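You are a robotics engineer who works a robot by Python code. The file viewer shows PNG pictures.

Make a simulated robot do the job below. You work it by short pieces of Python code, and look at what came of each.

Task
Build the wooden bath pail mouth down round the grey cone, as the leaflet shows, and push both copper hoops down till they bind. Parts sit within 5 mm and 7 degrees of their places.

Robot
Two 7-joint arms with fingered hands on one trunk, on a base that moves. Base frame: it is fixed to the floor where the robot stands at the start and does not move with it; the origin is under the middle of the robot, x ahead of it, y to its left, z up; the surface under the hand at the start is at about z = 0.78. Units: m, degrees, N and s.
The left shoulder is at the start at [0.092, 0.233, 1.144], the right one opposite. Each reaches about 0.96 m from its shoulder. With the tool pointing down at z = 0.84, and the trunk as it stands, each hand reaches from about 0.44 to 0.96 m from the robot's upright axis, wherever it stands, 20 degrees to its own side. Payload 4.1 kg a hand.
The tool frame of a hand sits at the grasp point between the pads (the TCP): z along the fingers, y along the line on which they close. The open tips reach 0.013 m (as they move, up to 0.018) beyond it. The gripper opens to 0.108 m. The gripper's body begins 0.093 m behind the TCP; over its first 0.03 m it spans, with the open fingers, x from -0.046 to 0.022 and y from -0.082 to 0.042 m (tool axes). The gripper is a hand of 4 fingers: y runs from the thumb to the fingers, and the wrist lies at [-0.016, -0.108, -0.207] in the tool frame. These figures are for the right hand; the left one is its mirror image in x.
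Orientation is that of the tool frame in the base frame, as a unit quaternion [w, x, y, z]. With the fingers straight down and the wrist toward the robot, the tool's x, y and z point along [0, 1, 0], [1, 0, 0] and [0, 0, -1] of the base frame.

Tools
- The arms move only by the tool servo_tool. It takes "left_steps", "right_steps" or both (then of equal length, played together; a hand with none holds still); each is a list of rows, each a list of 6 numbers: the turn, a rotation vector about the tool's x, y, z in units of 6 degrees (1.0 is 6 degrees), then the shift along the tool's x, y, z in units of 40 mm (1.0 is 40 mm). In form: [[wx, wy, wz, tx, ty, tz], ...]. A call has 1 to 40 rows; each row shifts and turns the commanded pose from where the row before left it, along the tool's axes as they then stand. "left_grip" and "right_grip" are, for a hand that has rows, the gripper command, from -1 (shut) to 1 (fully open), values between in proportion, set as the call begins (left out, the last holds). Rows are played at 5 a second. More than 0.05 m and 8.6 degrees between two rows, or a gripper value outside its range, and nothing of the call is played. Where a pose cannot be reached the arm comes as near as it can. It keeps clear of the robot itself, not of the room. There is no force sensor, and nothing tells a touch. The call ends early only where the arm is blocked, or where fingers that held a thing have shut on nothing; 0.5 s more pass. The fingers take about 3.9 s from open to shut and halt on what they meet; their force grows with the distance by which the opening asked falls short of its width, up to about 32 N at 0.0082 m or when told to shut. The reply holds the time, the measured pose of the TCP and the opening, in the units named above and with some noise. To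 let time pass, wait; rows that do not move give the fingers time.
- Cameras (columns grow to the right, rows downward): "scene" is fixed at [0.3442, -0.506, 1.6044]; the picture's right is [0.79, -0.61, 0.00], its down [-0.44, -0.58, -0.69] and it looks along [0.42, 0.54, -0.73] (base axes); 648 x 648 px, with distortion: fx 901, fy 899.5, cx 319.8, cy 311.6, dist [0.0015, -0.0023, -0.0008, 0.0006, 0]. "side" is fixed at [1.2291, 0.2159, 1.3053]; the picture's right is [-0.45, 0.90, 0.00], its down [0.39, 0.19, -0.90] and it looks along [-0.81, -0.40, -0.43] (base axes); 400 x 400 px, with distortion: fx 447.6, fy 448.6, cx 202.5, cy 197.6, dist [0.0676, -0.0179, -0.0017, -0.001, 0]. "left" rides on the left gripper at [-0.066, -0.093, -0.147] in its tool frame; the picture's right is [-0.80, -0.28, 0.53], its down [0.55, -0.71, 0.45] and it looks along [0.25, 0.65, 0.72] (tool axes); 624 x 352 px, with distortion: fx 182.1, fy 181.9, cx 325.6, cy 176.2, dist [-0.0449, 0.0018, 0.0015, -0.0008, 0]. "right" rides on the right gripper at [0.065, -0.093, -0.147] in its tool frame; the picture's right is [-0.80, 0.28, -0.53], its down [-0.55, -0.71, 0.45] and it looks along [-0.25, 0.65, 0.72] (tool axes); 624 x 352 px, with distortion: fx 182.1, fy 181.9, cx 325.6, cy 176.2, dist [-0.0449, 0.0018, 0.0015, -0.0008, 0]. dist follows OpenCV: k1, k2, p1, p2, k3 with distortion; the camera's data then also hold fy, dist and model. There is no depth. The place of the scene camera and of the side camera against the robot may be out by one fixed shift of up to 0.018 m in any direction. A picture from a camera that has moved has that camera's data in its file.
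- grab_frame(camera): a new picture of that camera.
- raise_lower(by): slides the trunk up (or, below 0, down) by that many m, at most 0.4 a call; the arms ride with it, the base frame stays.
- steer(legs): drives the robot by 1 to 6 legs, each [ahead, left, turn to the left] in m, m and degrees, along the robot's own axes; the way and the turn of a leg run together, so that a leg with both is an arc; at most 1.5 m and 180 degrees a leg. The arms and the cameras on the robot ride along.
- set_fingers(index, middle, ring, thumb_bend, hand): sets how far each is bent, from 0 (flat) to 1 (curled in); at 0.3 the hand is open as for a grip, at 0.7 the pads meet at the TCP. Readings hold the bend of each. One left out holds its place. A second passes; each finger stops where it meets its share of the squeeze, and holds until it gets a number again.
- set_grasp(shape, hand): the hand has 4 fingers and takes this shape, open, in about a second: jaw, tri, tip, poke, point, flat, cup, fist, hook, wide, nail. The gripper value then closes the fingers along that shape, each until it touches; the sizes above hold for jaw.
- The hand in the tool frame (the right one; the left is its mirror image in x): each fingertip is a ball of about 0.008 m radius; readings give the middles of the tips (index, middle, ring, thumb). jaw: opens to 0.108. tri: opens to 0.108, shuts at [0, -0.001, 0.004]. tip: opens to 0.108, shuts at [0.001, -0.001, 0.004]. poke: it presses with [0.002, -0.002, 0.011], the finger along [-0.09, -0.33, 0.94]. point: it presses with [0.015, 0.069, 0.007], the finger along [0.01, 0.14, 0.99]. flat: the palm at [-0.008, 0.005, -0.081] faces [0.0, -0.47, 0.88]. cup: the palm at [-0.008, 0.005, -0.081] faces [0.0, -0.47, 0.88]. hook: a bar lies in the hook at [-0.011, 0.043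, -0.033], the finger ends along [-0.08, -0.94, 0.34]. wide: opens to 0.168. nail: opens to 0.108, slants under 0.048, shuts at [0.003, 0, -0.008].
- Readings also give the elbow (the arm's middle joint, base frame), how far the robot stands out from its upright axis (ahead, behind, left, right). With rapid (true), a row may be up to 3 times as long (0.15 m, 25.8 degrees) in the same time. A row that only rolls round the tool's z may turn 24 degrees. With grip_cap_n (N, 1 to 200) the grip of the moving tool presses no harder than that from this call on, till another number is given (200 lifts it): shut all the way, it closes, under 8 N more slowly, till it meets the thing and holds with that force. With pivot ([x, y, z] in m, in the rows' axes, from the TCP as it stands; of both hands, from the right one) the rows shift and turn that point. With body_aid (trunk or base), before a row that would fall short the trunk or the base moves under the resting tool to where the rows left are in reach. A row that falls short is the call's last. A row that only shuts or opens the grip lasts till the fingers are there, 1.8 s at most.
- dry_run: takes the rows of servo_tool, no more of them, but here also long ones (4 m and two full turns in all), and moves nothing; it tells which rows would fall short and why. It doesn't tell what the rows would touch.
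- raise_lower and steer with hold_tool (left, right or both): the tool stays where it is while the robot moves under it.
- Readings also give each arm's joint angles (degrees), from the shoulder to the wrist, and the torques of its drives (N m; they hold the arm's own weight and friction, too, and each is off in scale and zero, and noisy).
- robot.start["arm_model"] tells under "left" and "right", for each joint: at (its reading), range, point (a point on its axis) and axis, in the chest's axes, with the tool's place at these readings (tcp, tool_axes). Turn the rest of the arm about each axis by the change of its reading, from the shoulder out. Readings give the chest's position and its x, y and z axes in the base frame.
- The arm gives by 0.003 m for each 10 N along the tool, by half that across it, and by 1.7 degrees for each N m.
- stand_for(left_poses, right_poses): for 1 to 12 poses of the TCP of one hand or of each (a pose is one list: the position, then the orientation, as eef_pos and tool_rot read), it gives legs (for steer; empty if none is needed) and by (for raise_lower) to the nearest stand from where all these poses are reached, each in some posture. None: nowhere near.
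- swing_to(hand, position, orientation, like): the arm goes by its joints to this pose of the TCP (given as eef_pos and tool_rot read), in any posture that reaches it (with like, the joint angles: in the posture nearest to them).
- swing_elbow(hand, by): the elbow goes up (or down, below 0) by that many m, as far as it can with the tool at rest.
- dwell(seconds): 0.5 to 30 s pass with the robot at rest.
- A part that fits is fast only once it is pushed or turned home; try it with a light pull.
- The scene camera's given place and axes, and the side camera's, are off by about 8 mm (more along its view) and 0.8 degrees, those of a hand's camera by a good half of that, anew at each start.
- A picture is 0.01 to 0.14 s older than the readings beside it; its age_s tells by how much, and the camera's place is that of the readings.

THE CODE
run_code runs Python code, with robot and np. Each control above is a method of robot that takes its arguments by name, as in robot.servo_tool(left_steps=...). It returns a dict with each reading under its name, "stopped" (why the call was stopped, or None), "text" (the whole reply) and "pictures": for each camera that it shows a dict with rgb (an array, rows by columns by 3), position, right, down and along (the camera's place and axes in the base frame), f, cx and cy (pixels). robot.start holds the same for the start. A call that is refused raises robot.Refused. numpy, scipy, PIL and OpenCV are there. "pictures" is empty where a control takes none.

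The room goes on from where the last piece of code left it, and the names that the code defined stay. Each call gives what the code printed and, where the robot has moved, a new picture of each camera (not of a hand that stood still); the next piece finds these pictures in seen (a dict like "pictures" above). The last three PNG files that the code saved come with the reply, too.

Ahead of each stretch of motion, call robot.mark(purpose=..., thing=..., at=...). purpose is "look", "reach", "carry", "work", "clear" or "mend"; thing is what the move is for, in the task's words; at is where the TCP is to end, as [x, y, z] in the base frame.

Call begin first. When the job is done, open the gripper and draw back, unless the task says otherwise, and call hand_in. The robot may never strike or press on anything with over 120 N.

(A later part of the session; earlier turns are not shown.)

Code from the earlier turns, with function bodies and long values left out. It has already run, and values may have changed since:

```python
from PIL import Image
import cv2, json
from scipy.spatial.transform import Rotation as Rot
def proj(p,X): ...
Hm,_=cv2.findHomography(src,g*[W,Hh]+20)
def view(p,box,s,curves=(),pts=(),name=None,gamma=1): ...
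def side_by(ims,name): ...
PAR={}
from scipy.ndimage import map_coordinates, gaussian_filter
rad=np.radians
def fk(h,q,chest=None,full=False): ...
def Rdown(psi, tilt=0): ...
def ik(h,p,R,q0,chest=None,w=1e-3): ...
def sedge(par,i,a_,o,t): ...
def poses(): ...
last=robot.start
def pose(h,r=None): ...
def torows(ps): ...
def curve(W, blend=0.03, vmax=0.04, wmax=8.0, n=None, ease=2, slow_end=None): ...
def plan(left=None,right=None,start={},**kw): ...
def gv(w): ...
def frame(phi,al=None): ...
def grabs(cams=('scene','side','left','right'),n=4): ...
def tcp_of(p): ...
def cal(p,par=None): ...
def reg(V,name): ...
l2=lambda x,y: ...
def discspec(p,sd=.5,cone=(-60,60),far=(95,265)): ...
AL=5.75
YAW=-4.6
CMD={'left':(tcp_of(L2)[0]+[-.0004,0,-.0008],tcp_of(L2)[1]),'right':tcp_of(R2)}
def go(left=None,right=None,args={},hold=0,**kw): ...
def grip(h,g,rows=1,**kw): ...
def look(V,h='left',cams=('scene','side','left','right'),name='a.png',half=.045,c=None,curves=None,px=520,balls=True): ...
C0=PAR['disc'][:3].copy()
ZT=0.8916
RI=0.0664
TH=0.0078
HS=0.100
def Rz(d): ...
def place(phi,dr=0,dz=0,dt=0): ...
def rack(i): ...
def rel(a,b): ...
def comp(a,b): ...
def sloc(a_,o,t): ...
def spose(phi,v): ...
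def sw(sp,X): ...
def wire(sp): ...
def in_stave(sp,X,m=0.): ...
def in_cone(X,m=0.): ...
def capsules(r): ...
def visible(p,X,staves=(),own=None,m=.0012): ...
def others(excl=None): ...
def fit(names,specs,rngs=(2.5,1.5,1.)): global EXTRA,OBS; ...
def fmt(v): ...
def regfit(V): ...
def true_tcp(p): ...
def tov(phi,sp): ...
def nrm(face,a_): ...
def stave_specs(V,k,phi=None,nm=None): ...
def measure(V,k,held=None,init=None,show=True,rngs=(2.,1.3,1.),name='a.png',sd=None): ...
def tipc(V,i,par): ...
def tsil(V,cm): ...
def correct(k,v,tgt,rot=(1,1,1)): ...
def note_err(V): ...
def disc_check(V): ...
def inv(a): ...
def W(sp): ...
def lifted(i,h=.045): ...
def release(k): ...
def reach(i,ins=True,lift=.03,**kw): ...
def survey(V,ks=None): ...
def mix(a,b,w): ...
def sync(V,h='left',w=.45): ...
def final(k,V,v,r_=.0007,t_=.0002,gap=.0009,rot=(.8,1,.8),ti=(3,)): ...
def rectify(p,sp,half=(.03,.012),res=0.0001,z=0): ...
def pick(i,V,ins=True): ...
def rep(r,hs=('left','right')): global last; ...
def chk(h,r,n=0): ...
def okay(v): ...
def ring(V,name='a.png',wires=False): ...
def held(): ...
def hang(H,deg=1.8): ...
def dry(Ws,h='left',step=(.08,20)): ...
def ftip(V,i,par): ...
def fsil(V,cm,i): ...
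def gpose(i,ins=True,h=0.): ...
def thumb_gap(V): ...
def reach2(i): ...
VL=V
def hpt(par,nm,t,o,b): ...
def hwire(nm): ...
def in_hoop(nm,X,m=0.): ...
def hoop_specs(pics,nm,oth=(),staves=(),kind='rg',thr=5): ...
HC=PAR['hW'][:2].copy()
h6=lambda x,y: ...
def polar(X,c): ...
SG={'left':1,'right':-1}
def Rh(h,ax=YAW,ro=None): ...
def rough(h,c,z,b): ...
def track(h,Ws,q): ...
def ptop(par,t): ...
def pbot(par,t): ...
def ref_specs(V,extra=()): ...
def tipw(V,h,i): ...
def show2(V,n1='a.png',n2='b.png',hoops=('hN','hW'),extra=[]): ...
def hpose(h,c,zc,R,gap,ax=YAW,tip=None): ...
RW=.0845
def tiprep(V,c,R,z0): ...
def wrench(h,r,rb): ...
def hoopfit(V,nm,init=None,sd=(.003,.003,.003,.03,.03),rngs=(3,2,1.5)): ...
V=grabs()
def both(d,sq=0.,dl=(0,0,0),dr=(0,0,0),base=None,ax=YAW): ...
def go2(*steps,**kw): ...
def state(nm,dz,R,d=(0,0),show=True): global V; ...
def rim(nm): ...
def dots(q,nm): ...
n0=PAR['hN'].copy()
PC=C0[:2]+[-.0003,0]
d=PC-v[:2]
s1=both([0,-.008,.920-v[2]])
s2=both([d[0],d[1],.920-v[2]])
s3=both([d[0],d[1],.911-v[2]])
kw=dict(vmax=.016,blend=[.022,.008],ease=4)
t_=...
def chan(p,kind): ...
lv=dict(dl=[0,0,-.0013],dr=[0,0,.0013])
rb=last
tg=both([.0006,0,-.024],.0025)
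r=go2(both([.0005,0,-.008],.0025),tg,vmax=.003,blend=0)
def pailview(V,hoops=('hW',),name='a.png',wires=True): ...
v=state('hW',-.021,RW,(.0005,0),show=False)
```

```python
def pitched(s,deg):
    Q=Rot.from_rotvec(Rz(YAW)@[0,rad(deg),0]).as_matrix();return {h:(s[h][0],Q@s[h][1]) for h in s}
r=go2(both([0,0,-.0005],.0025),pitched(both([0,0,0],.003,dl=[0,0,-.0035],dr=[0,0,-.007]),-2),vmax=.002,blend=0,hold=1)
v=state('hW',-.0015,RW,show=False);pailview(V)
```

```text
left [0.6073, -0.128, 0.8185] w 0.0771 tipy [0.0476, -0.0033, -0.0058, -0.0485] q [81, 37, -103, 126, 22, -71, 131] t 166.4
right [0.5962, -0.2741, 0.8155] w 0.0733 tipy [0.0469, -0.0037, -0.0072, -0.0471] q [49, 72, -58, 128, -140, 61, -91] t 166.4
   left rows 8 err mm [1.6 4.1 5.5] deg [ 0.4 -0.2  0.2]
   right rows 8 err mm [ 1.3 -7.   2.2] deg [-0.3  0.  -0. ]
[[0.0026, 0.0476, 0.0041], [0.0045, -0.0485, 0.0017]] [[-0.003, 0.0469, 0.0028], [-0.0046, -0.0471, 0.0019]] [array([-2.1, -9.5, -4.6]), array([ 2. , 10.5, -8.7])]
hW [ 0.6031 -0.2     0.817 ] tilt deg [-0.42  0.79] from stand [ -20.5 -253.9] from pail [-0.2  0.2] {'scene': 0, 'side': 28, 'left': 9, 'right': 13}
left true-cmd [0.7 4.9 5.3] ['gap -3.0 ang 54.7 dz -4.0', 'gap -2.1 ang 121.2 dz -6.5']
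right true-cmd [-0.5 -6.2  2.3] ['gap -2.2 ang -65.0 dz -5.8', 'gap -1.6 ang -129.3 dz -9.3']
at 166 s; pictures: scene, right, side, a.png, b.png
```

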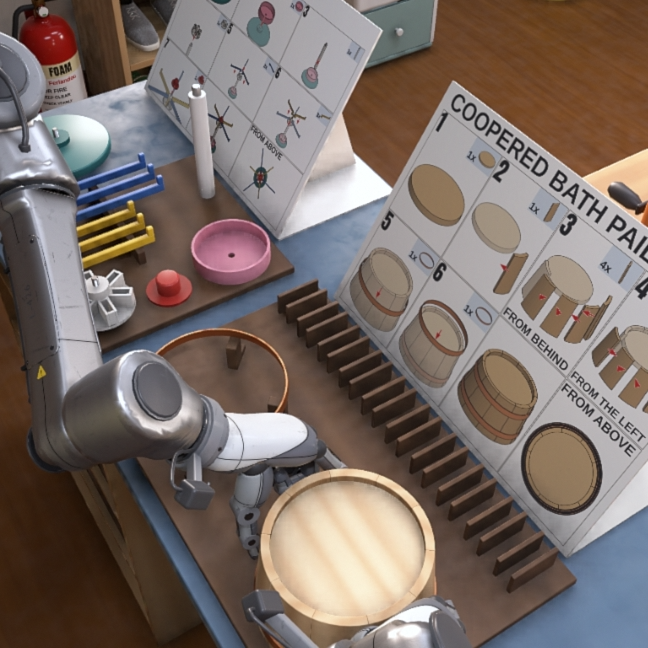

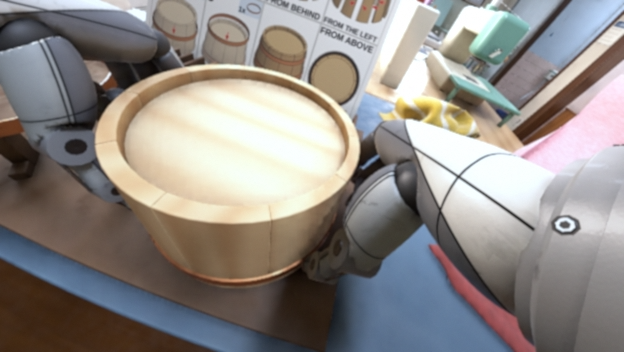

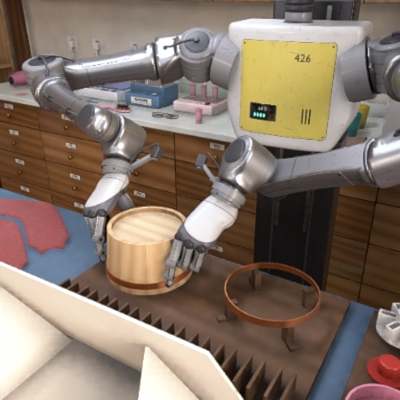

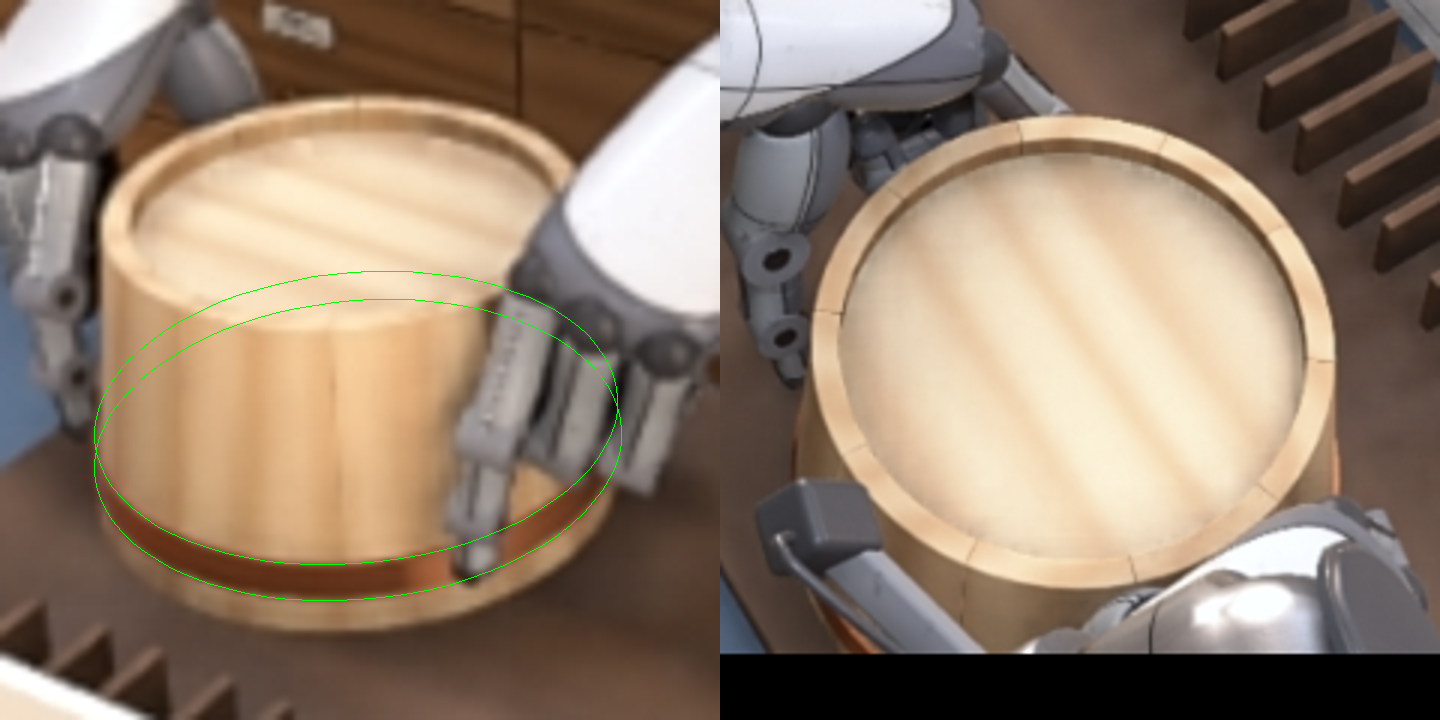

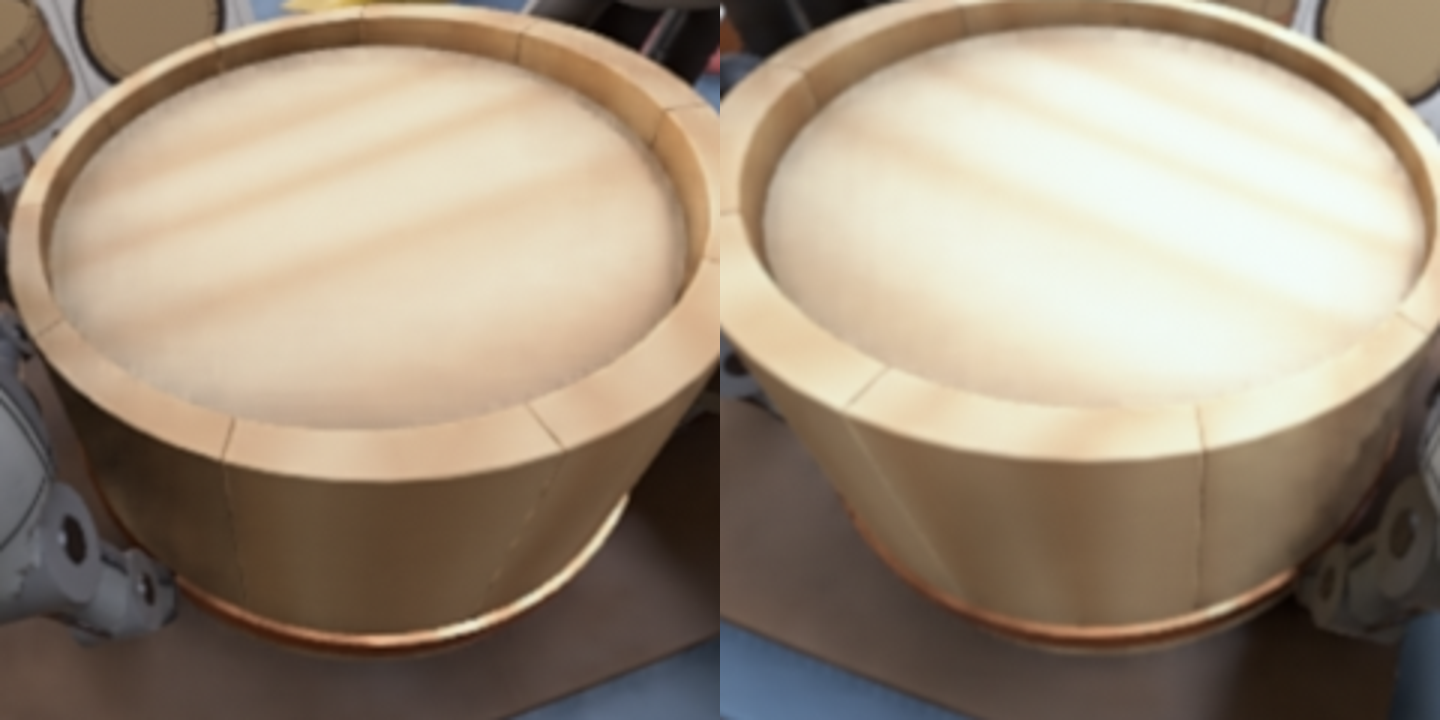

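```python
sc_=4;T_=np.array([[sc_,0,-820*sc_],[0,sc_,-630*sc_],[0,0,1.]])
im=cv2.warpPerspective(VL['scene']['rgbf'].astype(np.float32),T_@Hm,(410*sc_,420*sc_),flags=cv2.INTER_CUBIC)
Image.fromarray(np.clip(im*1.3,0,255).astype(np.uint8)).resize((820,840)).save('a.png')
col=im[:,740:790].mean(1)/2+im[:,860:910].mean(1)/2;lum=col.mean(1);cu=col[:,0]-1.15*col[:,1]
from scipy.signal import find_peaks
pk,_=find_peaks(-lum,prominence=3);print(pk,lum[pk].round())
g_=np.gradient(lum);pk,_=find_peaks(np.abs(g_),height=1.2);print([(int(i),round(float(g_[i]),1)) for i in pk])
# unroll the pail's wall from the side camera
def unroll(p,a0,a1,off=0.):
    z=np.arange(.900,.783,-.00025);an=rad(np.arange(a0,a1,.2));A,Z=np.meshgrid(an,z);Rr_=RI+TH+.0003+(ZT-Z)*np.tan(rad(AL))+off
    uv=proj(cal(p),np.stack([PC[0]+Rr_*np.cos(A),PC[1]+Rr_*np.sin(A),Z],-1).reshape(-1,3))
    o=np.stack([map_coordinates(p['rgbf'][...,c],[uv[:,1],uv[:,0]],order=3) for c in range(3)],1).reshape(len(z),len(an),3);o=np.clip(o,0,255).astype(np.uint8).copy()
    for zz in (ZT,ZT-HS,.8195,.8725): o[int(round((.9-zz)/.00025)),::6]=(0,255,0)
    return Image.fromarray(o)
side_by([unroll(V['side'],-40,100),unroll(V['right'],130,240),unroll(V['left'],110,220)],'b.png')
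```

```text
[ 150  201  767  813  953 1046 1384 1480 1584] [75. 78. 94. 85. 65. 75. 62. 71. 78.]
[(102, -2.7), (134, -1.4), (221, 2.0), (756, -1.5), (798, -1.3), (938, -1.5), (967, 1.3), (1368, -1.4), (1607, 2.5), (1610, 2.5)]
at 166 s; pictures: a.png, b.png
```

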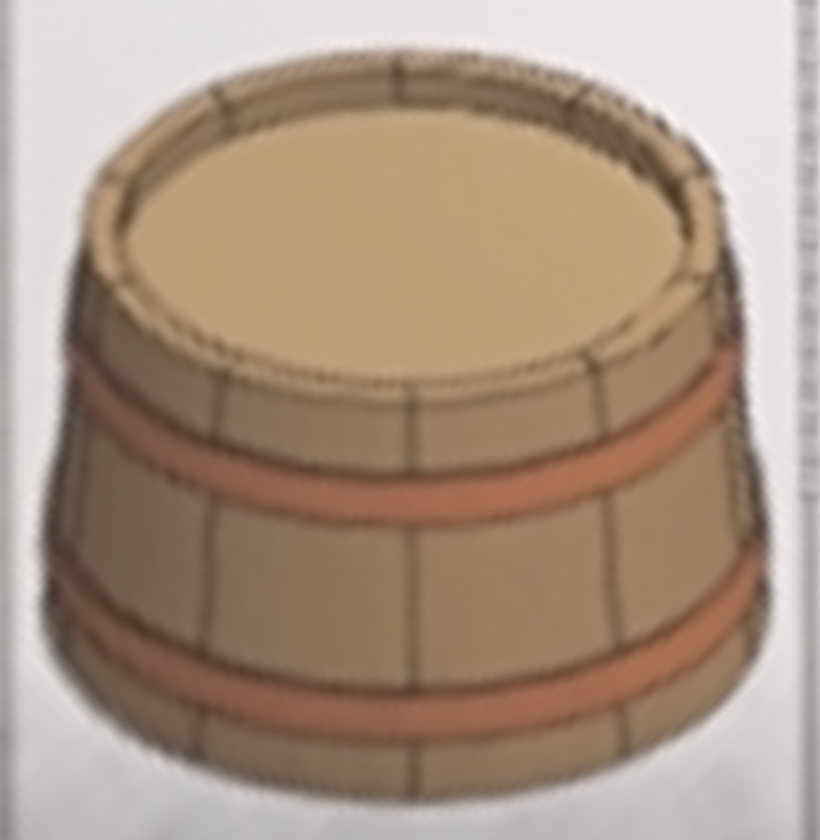

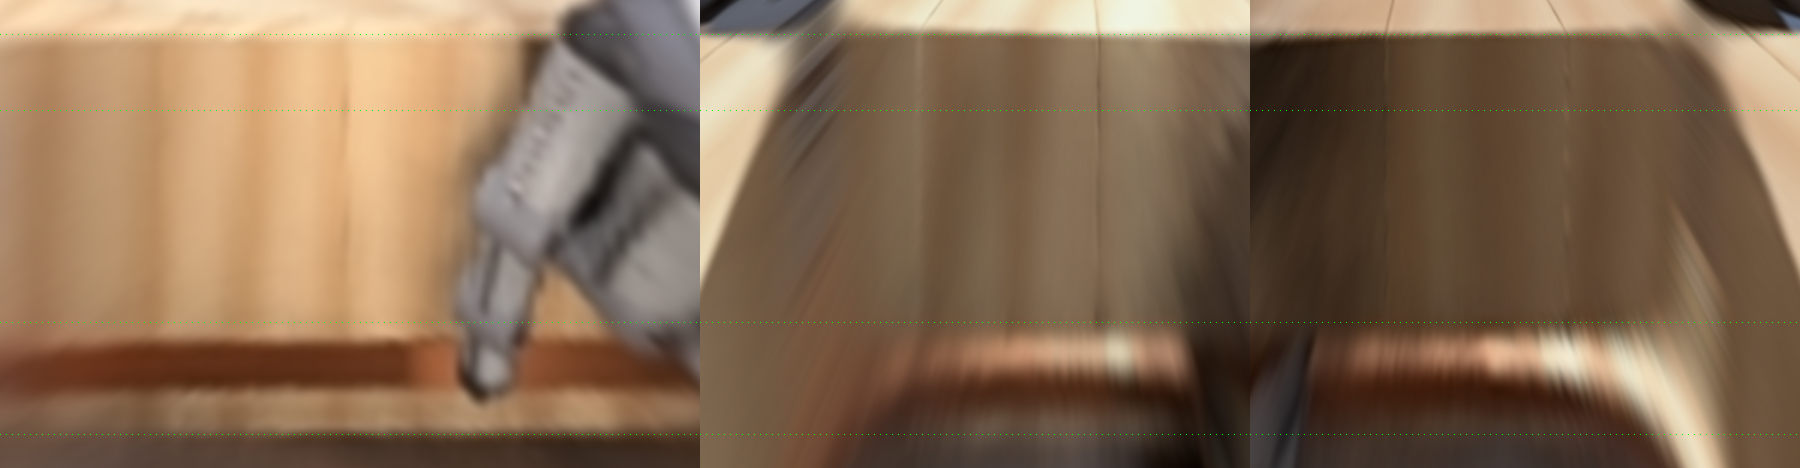

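```python
VPush=V;CPush=dict(CMD)
r=go2(both([0,0,.003],-.001,dl=[0,0,.002],dr=[0,0,.0037]),vmax=.002,blend=0)
v=state('hW',.002,RW,show=False)
def flow(pa,pb,X,hw=7):
    uv=proj(cal(pa),X)[0];u0,v0=int(round(uv[0])),int(round(uv[1]));A=chan(pa,'lum');B=chan(pb,'lum');yy,xx=np.mgrid[v0-hw:v0+hw+1,u0-hw:u0+hw+1];a_=A[yy,xx].ravel()
    dz=np.arange(-.005,.0051,.0001);dv=(proj(cal(pa),X+[0,0,.001])[0]-uv)*1000
    c=[np.corrcoef(a_,map_coordinates(B[v0-25:v0+25,u0-25:u0+25],[yy-v0+25+dv[1]*z,xx-u0+25+dv[0]*z],order=3).ravel())[0,1] for z in dz];return round(dz[np.argmax(c)]*1000,1)
def moved(Va,Vb,nm):
    print(' rim scene',[flow(Va['scene'],Vb['scene'],ptop(PAR,rad(a_))[0],4) for a_ in (11,47,83,-133)],'rim side',[flow(Va['side'],Vb['side'],ptop(PAR,rad(a_))[0],3) for a_ in (191,227)],'foot',[flow(Va['side'],Vb['side'],pbot(PAR,rad(a_))[0],2) for a_ in (0,15,35)],'hoop',[flow(Va['side'],Vb['side'],hpt(PAR,nm,rad(a_),1,0)[0],3) for a_ in (-10,10,30)],'disc',[flow(Va['scene'],Vb['scene'],np.array([*PC,C0[2]])+d_,22) for d_ in ([0,0,0],[.02,0,0],[-.02,0,0])])
moved(VPush,V,'hW');pailview(V,wires=False)
```

```text
left [0.6072, -0.1271, 0.8194] w 0.0789 tipy [0.0476, -0.0031, -0.0048, -0.0476] q [81, 37, -103, 127, 22, -71, 131] t 168.1
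right [0.5959, -0.274, 0.8174] w 0.074 tipy [0.0469, -0.0037, -0.0072, -0.0471] q [49, 72, -58, 128, -140, 61, -90] t 168.1
   left rows 6 err mm [1.4 4.  1.4] deg [ 0.3 -0.1  0.4]
   right rows 6 err mm [ 1.1 -5.9 -2.6] deg [-0.1 -0.1 -0.3]
[[0.0026, 0.0476, 0.0041], [0.0048, -0.0476, 0.0027]] [[-0.003, 0.0469, 0.0028], [-0.0046, -0.0471, 0.0019]] [array([-1.2, -7.3,  0.7]), array([1.1, 6.4, 0.6])]
hW [ 0.6033 -0.2006  0.8176] tilt deg [-0.72  1.11] from stand [ -20.3 -254.5] from pail [-0.  -0.4] {'scene': 0, 'side': 32, 'left': 11, 'right': 14}
left true-cmd [0.7 4.1 1.5] ['gap -2.4 ang 55.1 dz -3.5', 'gap -1.9 ang 120.5 dz -6.9']
right true-cmd [-0.4 -5.7 -3.1] ['gap -2.3 ang -65.2 dz -5.0', 'gap -1.9 ang -129.6 dz -8.8']
 rim scene [np.float64(0.8), np.float64(0.5), np.float64(0.3), np.float64(0.3)] rim side [np.float64(-0.1), np.float64(0.1)] foot [np.float64(0.0), np.float64(0.0), np.float64(0.1)] hoop [np.float64(-0.1), np.float64(0.3), np.float64(0.5)] disc [np.float64(0.7), np.float64(0.6), np.float64(0.8)]
at 168 s; pictures: scene, side, a.png, b.png
```

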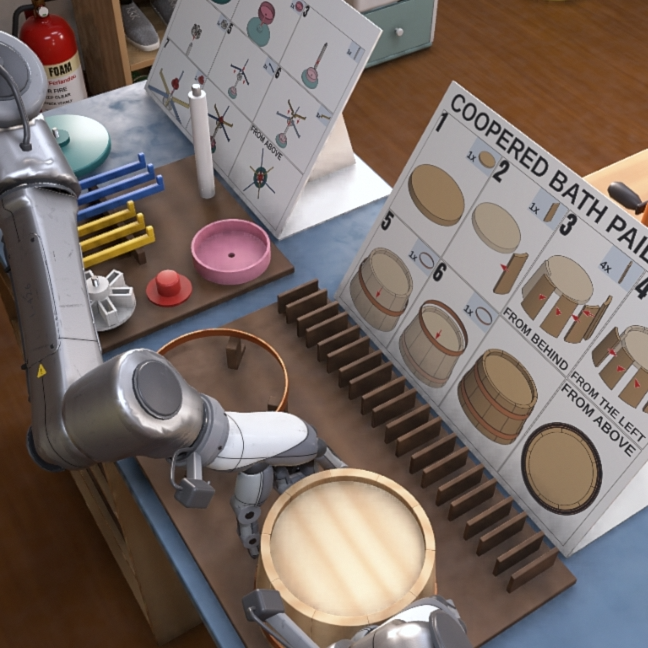

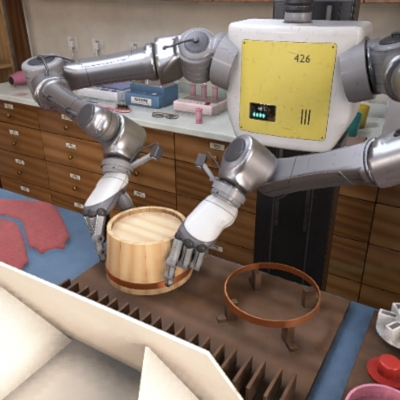

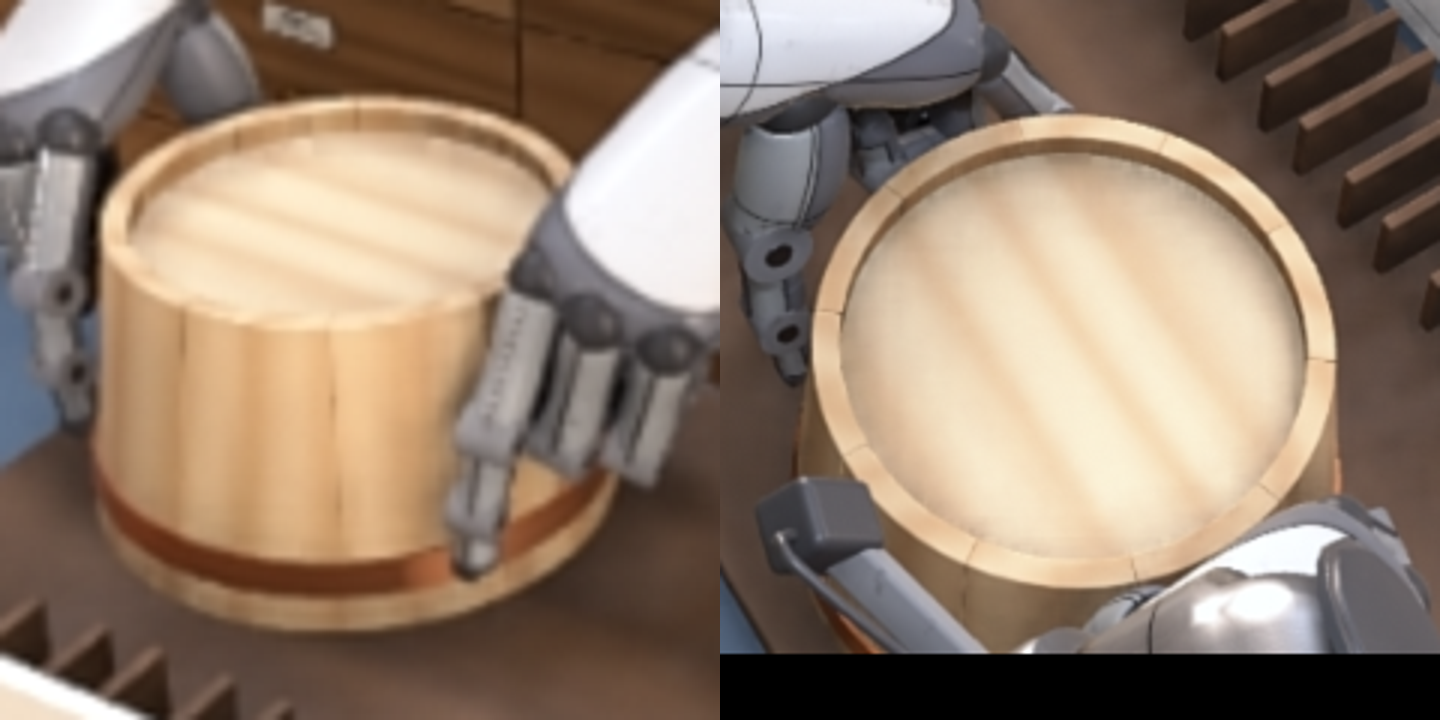

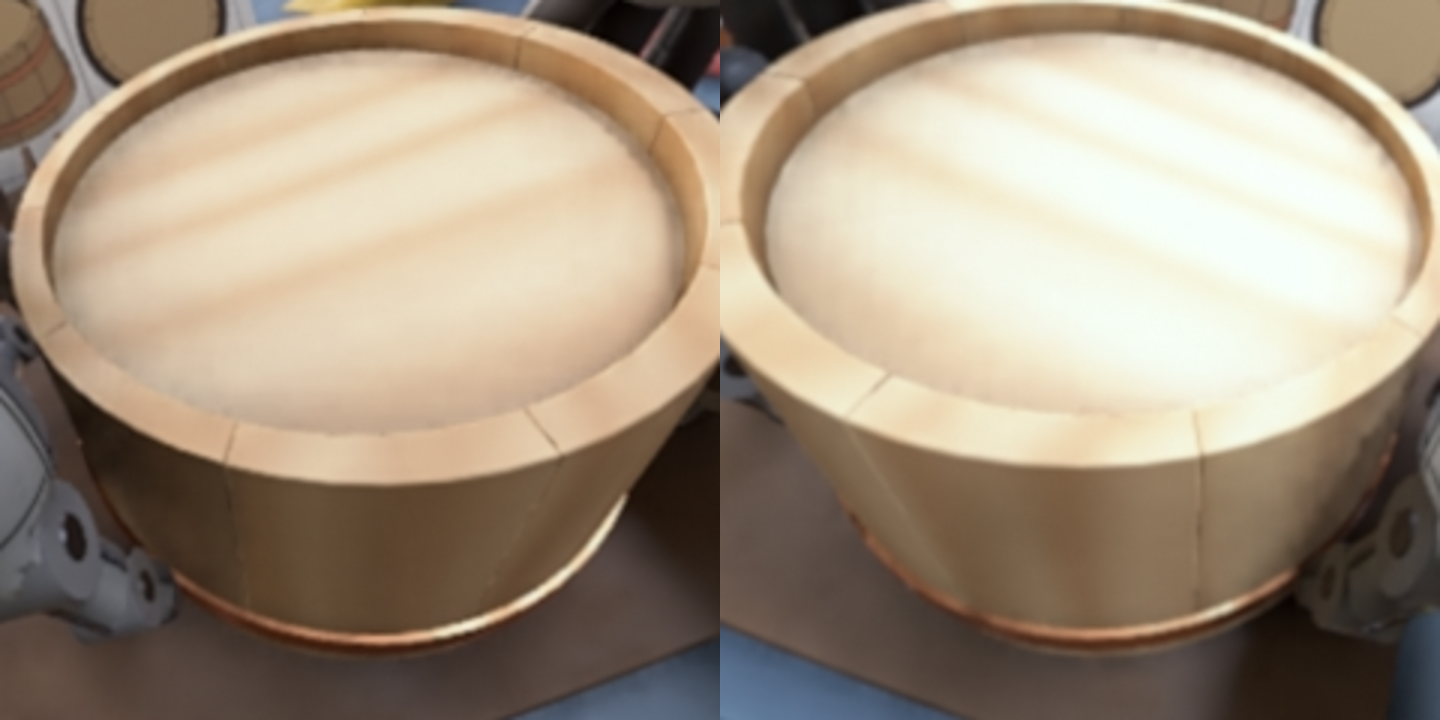

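```python
VPull1=V
r=go2(both([0,0,.0025]),vmax=.002,blend=0,ease=1)
v=state('hW',.002,RW,show=False);moved(VPush,V,'hW');pailview(V,wires=False)
```

```text
left [0.6069, -0.1296, 0.8214] w 0.0797 tipy [0.0476, -0.0044, -0.0058, -0.0472] q [81, 38, -102, 127, 22, -71, 131] t 169.2
right [0.5962, -0.2754, 0.8191] w 0.0741 tipy [0.0469, -0.0037, -0.0072, -0.0471] q [49, 72, -58, 129, -139, 62, -90] t 169.2
   left rows 3 err mm [1.1 1.5 0.9] deg [ 0.4 -0.2  0.4]
   right rows 3 err mm [ 1.4 -7.3 -3.4] deg [-0.1 -0.1 -0.3]
[[0.0026, 0.0476, 0.0041], [0.0045, -0.0472, 0.0021]] [[-0.003, 0.0469, 0.0028], [-0.0046, -0.0471, 0.0019]] [array([-4.4, -4.7,  4. ]), array([0.5, 6.2, 2.1])]
hW [ 0.6031 -0.2005  0.818 ] tilt deg [ 0.11 -0.03] from stand [ -20.5 -254.4] from pail [-0.2 -0.3] {'scene': 0, 'side': 32, 'left': 11, 'right': 13}
left true-cmd [ 0.2  4.4 -0.6] ['gap -2.3 ang 55.4 dz -3.5', 'gap -1.8 ang 120.4 dz -6.3']
right true-cmd [-0.4 -5.9 -5.4] ['gap -1.9 ang -65.1 dz -5.2', 'gap -1.7 ang -129.3 dz -8.9']
 rim scene [np.float64(3.1), np.float64(2.7), np.float64(2.6), np.float64(2.7)] rim side [np.float64(1.8), np.float64(2.0)] foot [np.float64(2.2), np.float64(2.2), np.float64(2.2)] hoop [np.float64(1.4), np.float64(2.6), np.float64(2.9)] disc [np.float64(0.5), np.float64(0.5), np.float64(0.6)]
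at 169 s; pictures: scene, side, a.png, b.png
```

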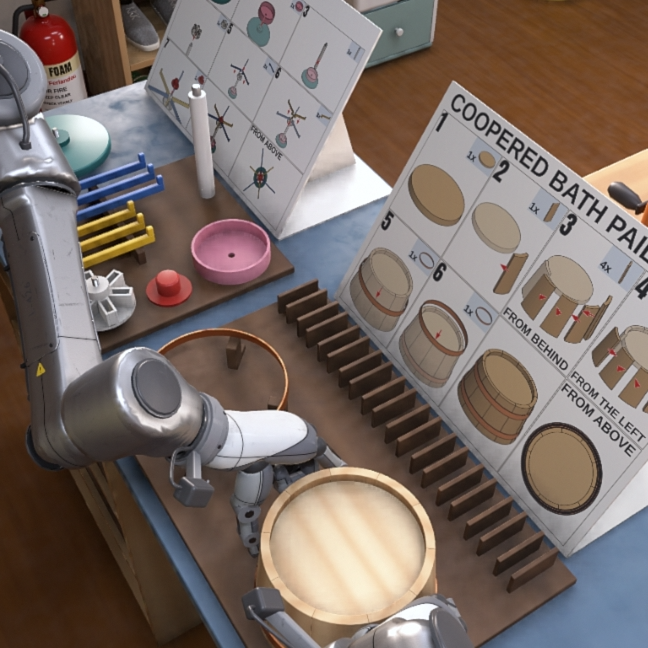

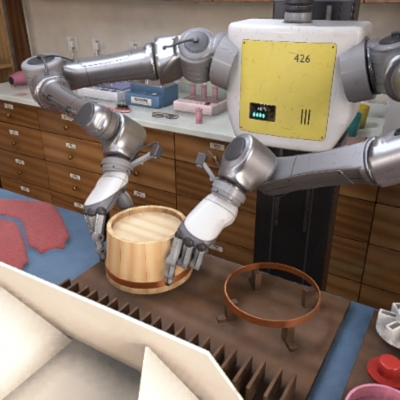

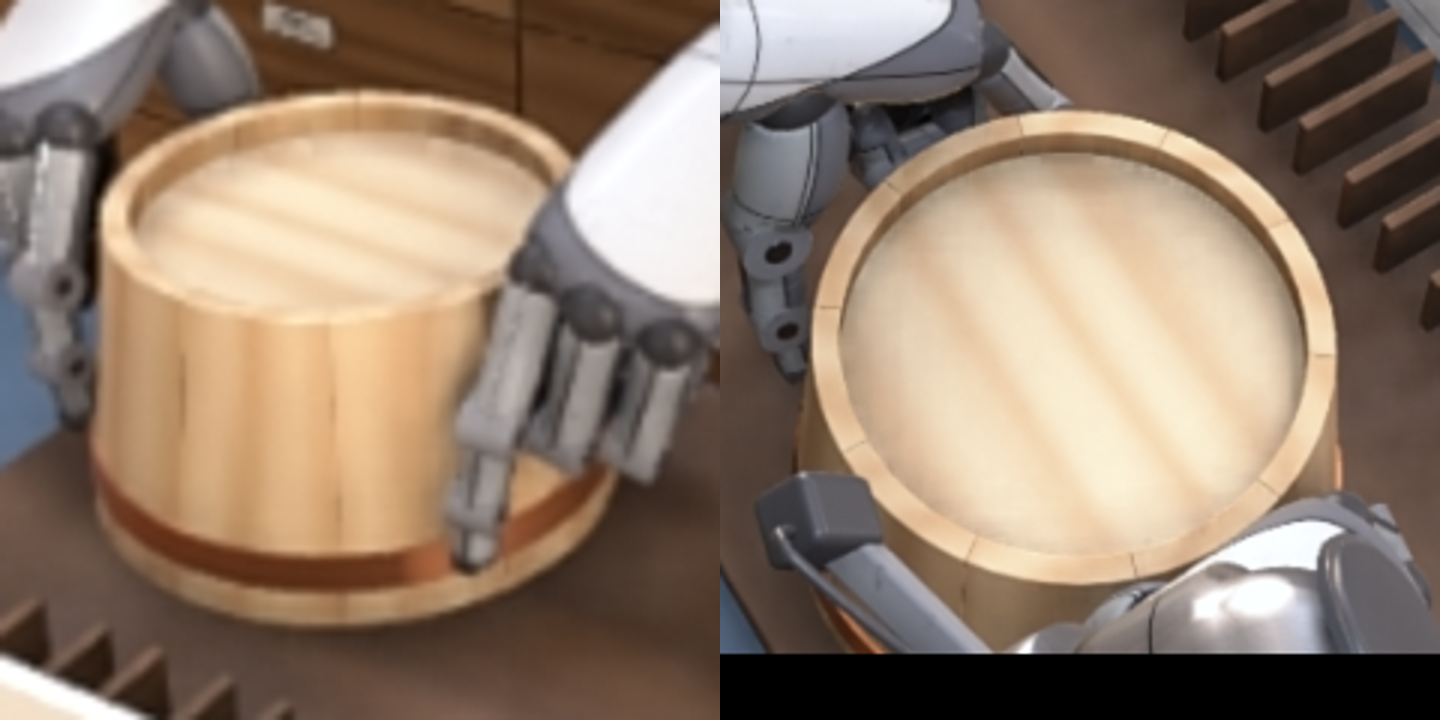

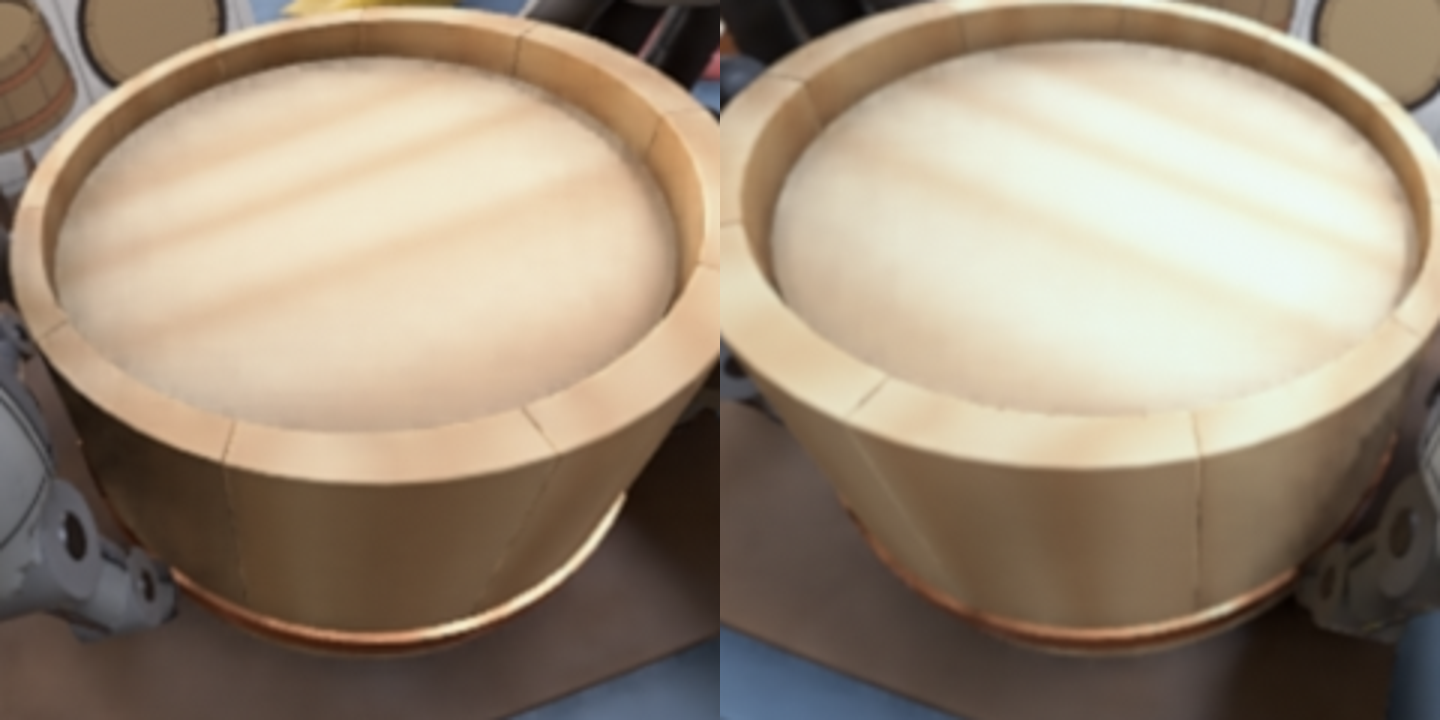

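```python
r=go2(both([0,0,0],0,dl=[0,0,0],dr=[0,0,.0005],base=CPush),vmax=.0025,blend=0)
v=state('hW',-.001,RW,show=False);moved(VPush,V,'hW');pailview(V,wires=False)
```

```text
left [0.606, -0.1282, 0.8162] w 0.0774 tipy [0.0479, -0.0036, -0.007, -0.0474] q [80, 37, -102, 126, 22, -71, 131] t 170.9
right [0.595, -0.2744, 0.817] w 0.074 tipy [0.0469, -0.0037, -0.0072, -0.0471] q [48, 72, -58, 128, -140, 61, -90] t 170.9
   left rows 6 err mm [0.3 3.9 3.2] deg [ 0.3 -0.1  0.1]
   right rows 6 err mm [ 0.1 -7.3  3.2] deg [-0.1 -0.1 -0.3]
[[0.0031, 0.0479, 0.0039], [0.0053, -0.0474, 0.002]] [[-0.003, 0.0469, 0.0028], [-0.0046, -0.0471, 0.0019]] [array([ -2.9, -10.1,  -6.8]), array([ 1.9,  9.1, -5.8])]
hW [ 0.6035 -0.2004  0.8168] tilt deg [-0.11  0.85] from stand [ -20.2 -254.3] from pail [ 0.2 -0.2] {'scene': 0, 'side': 29, 'left': 10, 'right': 10}
left true-cmd [0.3 4.7 4.9] ['gap -2.8 ang 55.2 dz -4.1', 'gap -1.4 ang 120.7 dz -7.2']
right true-cmd [-0.4 -6.3  2.2] ['gap -2.4 ang -65.2 dz -5.0', 'gap -1.9 ang -129.7 dz -8.8']
 rim scene [np.float64(1.0), np.float64(0.5), np.float64(-0.1), np.float64(0.8)] rim side [np.float64(-0.3), np.float64(-0.1)] foot [np.float64(-0.4), np.float64(-0.3), np.float64(-0.2)] hoop [np.float64(-0.7), np.float64(-0.3), np.float64(0.1)] disc [np.float64(1.0), np.float64(0.9), np.float64(1.0)]
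at 171 s; pictures: scene, right, left, side, a.png, b.png
```

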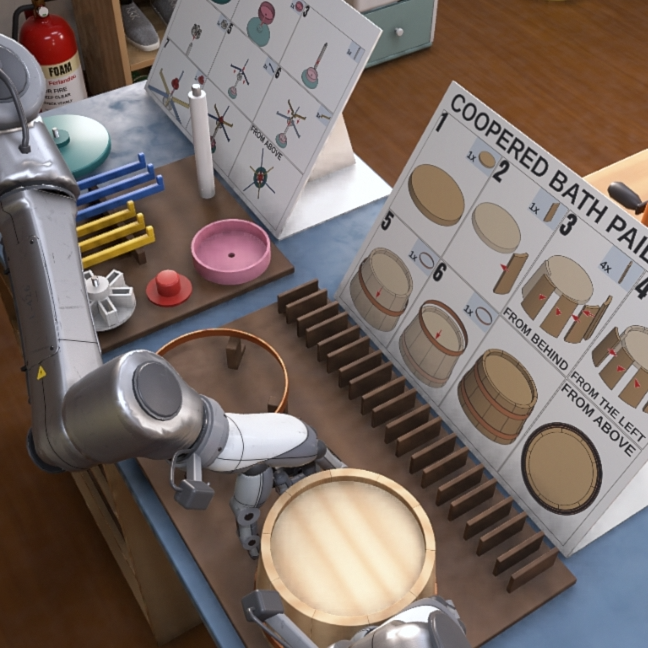

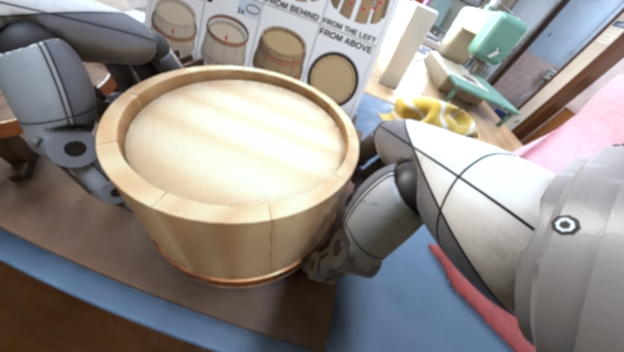

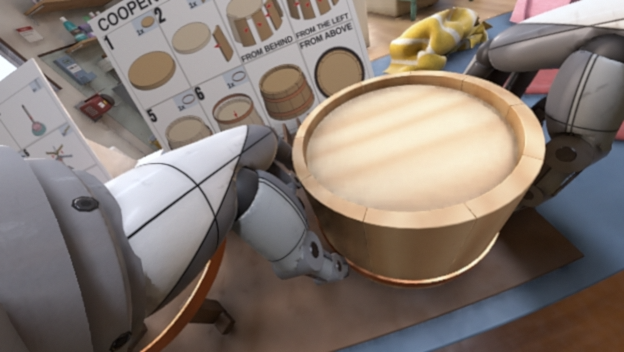

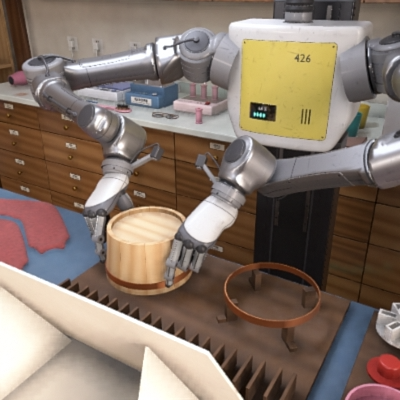

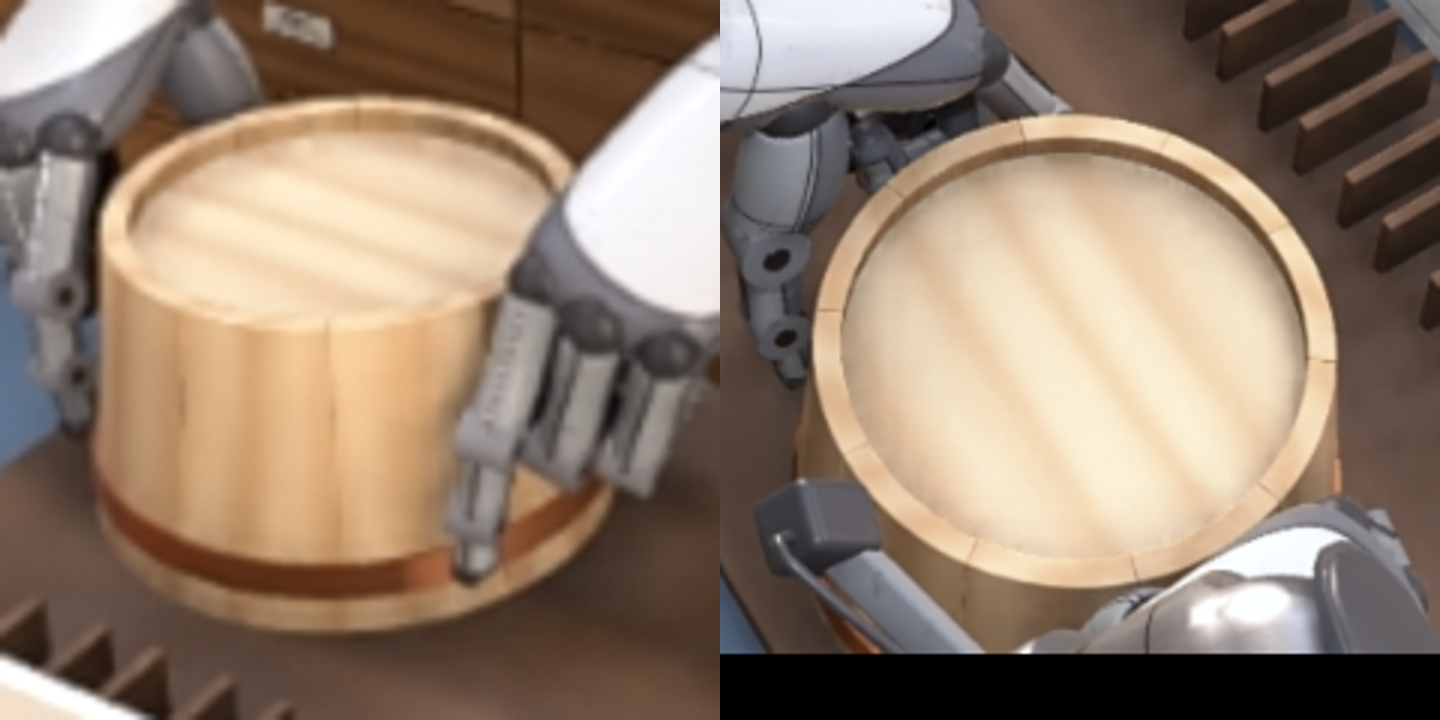

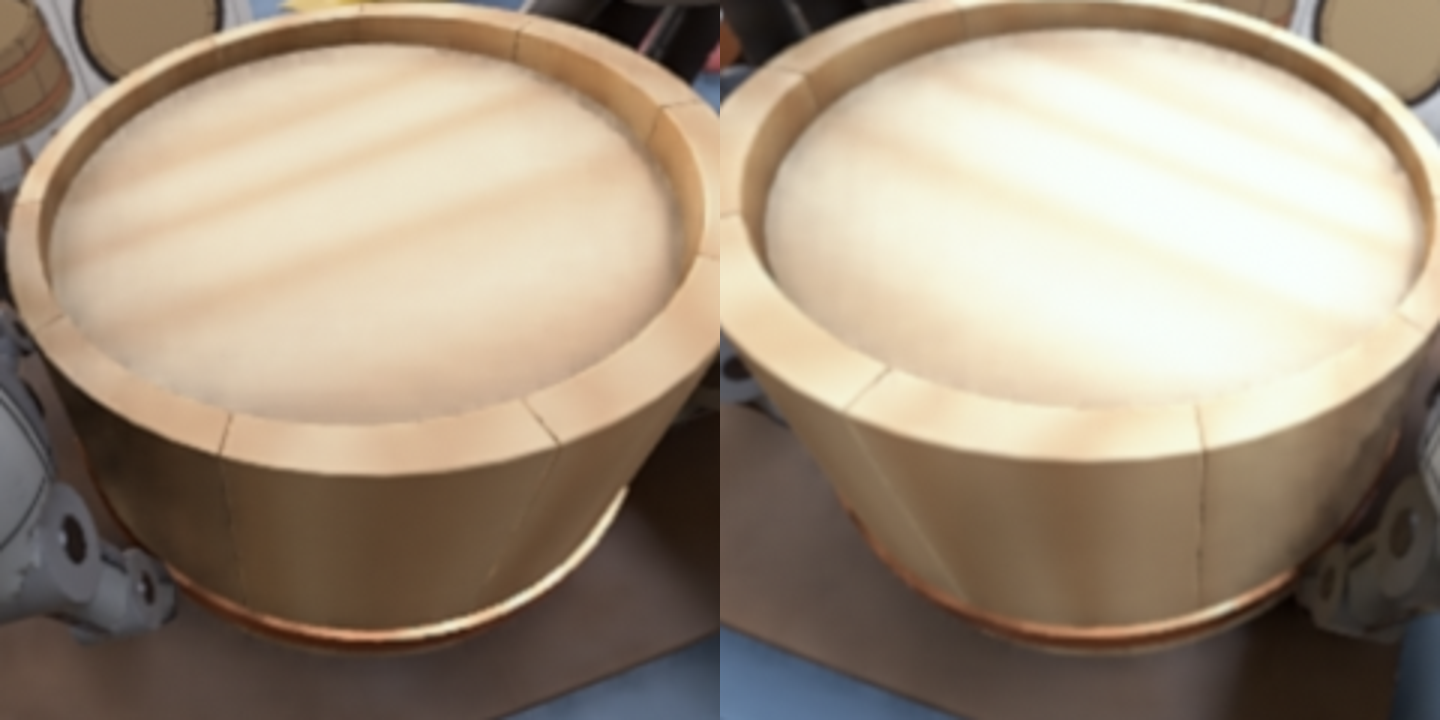

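```python
RN=.0791;ZN=PAR['hN'][2]-.005
def hp(c,z,R,gap): return {h:hpose(h,c,z,R,gap) for h in SG}
s0=both([0,0,.003],-.005);s1=both([0,0,.004],-.016);s2=hp(PC,.92,RW,.005);s3=hp(HC,.92,RN,.008)
s4=both([0,0,0],0,dl=[-.0013,0,-.0003],dr=[.0003,0,.0009],base=hp(HC,ZN,RN,.005))
robot.mark(purpose='clear',thing='wide copper hoop',at=[float(x) for x in s1['left'][0]])
r=go2(s0,s1,vmax=.006,blend=0,ease=1)
robot.mark(purpose='reach',thing='narrow copper hoop',at=[float(x) for x in s4['left'][0]])
kw=dict(vmax=.035,blend=[.025,.025],slow_end=.008)
t_=robot.dry_run(**plan(left=[s['left'] for s in (s2,s3,s4)],right=[s['right'] for s in (s2,s3,s4)],start=CMD,**kw))['text'];print(t_[:60]);assert t_.startswith('every row')
r=go2(s2,s3,s4,args=dict(left_grip=gv(0.076),right_grip=gv(0.076)),**kw);print(r['right_elbow'])
rb=last;REFH=['hN'];HK='rb'
V=grabs();regfit(V);tiprep(V,HC,RN,PAR['hN'][2]);print(last['left_fingertips'][::3],last['right_fingertips'][::3]);show2(V,hoops=['hN'])
HK='cu';hoopfit(V,'hW');HK='rb'
```

```text
left [0.606, -0.1154, 0.8176] w 0.0778 tipy [0.0457, -0.0033, -0.0086, -0.0455] q [80, 40, -103, 128, 21, -69, 131] t 172.9
right [0.5938, -0.2835, 0.8165] w 0.0751 tipy [0.0453, -0.0038, -0.0076, -0.0463] q [48, 74, -58, 128, -139, 59, -91] t 172.9
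   left rows 4 err mm [-1.   0.8  0.6] deg [-0.1  0.1 -0.1]
   right rows 4 err mm [ 0.2 -0.4 -1.3] deg [ 0.2 -0.1 -0. ]
every row is in reach
left fingertips at the last pose, as n
left [0.6279, 0.1313, 0.8431] w 0.0778 tipy [0.0457, -0.0033, -0.0086, -0.0455] q [72, 78, -101, 133, 22, -42, 109] t 177.5
right [0.619, -0.0227, 0.8436] w 0.0751 tipy [0.0464, -0.0038, -0.0076, -0.0463] q [70, 34, -66, 114, -141, 85, -77] t 177.5
   left rows 17 err mm [-1.7 -0.4  0.5] deg [-0.1 -0.3 -0.2]
   right rows 17 err mm [ 0.4  1.3 -0.2] deg [0.1 0.  0.2]
[0.5199, -0.4224, 1.0521]
left true-cmd [-0.5  0.2  1.2] ['gap 4.7 ang 55.9 dz -3.9', 'gap 5.6 ang 116.9 dz -4.2']
right true-cmd [-0.8  1.1 -0. ] ['gap 4.6 ang -63.6 dz -2.4', 'gap 4.4 ang -126.3 dz -4.3']
[[0.0009, 0.0457, 0.0052], [0.0049, -0.0455, 0.003]] [[-0.0003, 0.0464, 0.0035], [-0.0049, -0.0463, 0.0033]]
hW [ 0.6036 -0.2011  0.8158] tilt deg [-0.35 -0.29] from stand [ -20.  -255.1] from pail [ 0.3 -1. ] {'scene': 3, 'side': 31, 'left': 6, 'right': 9}
at 178 s; pictures: scene, right, left, side, a.png, b.png
```

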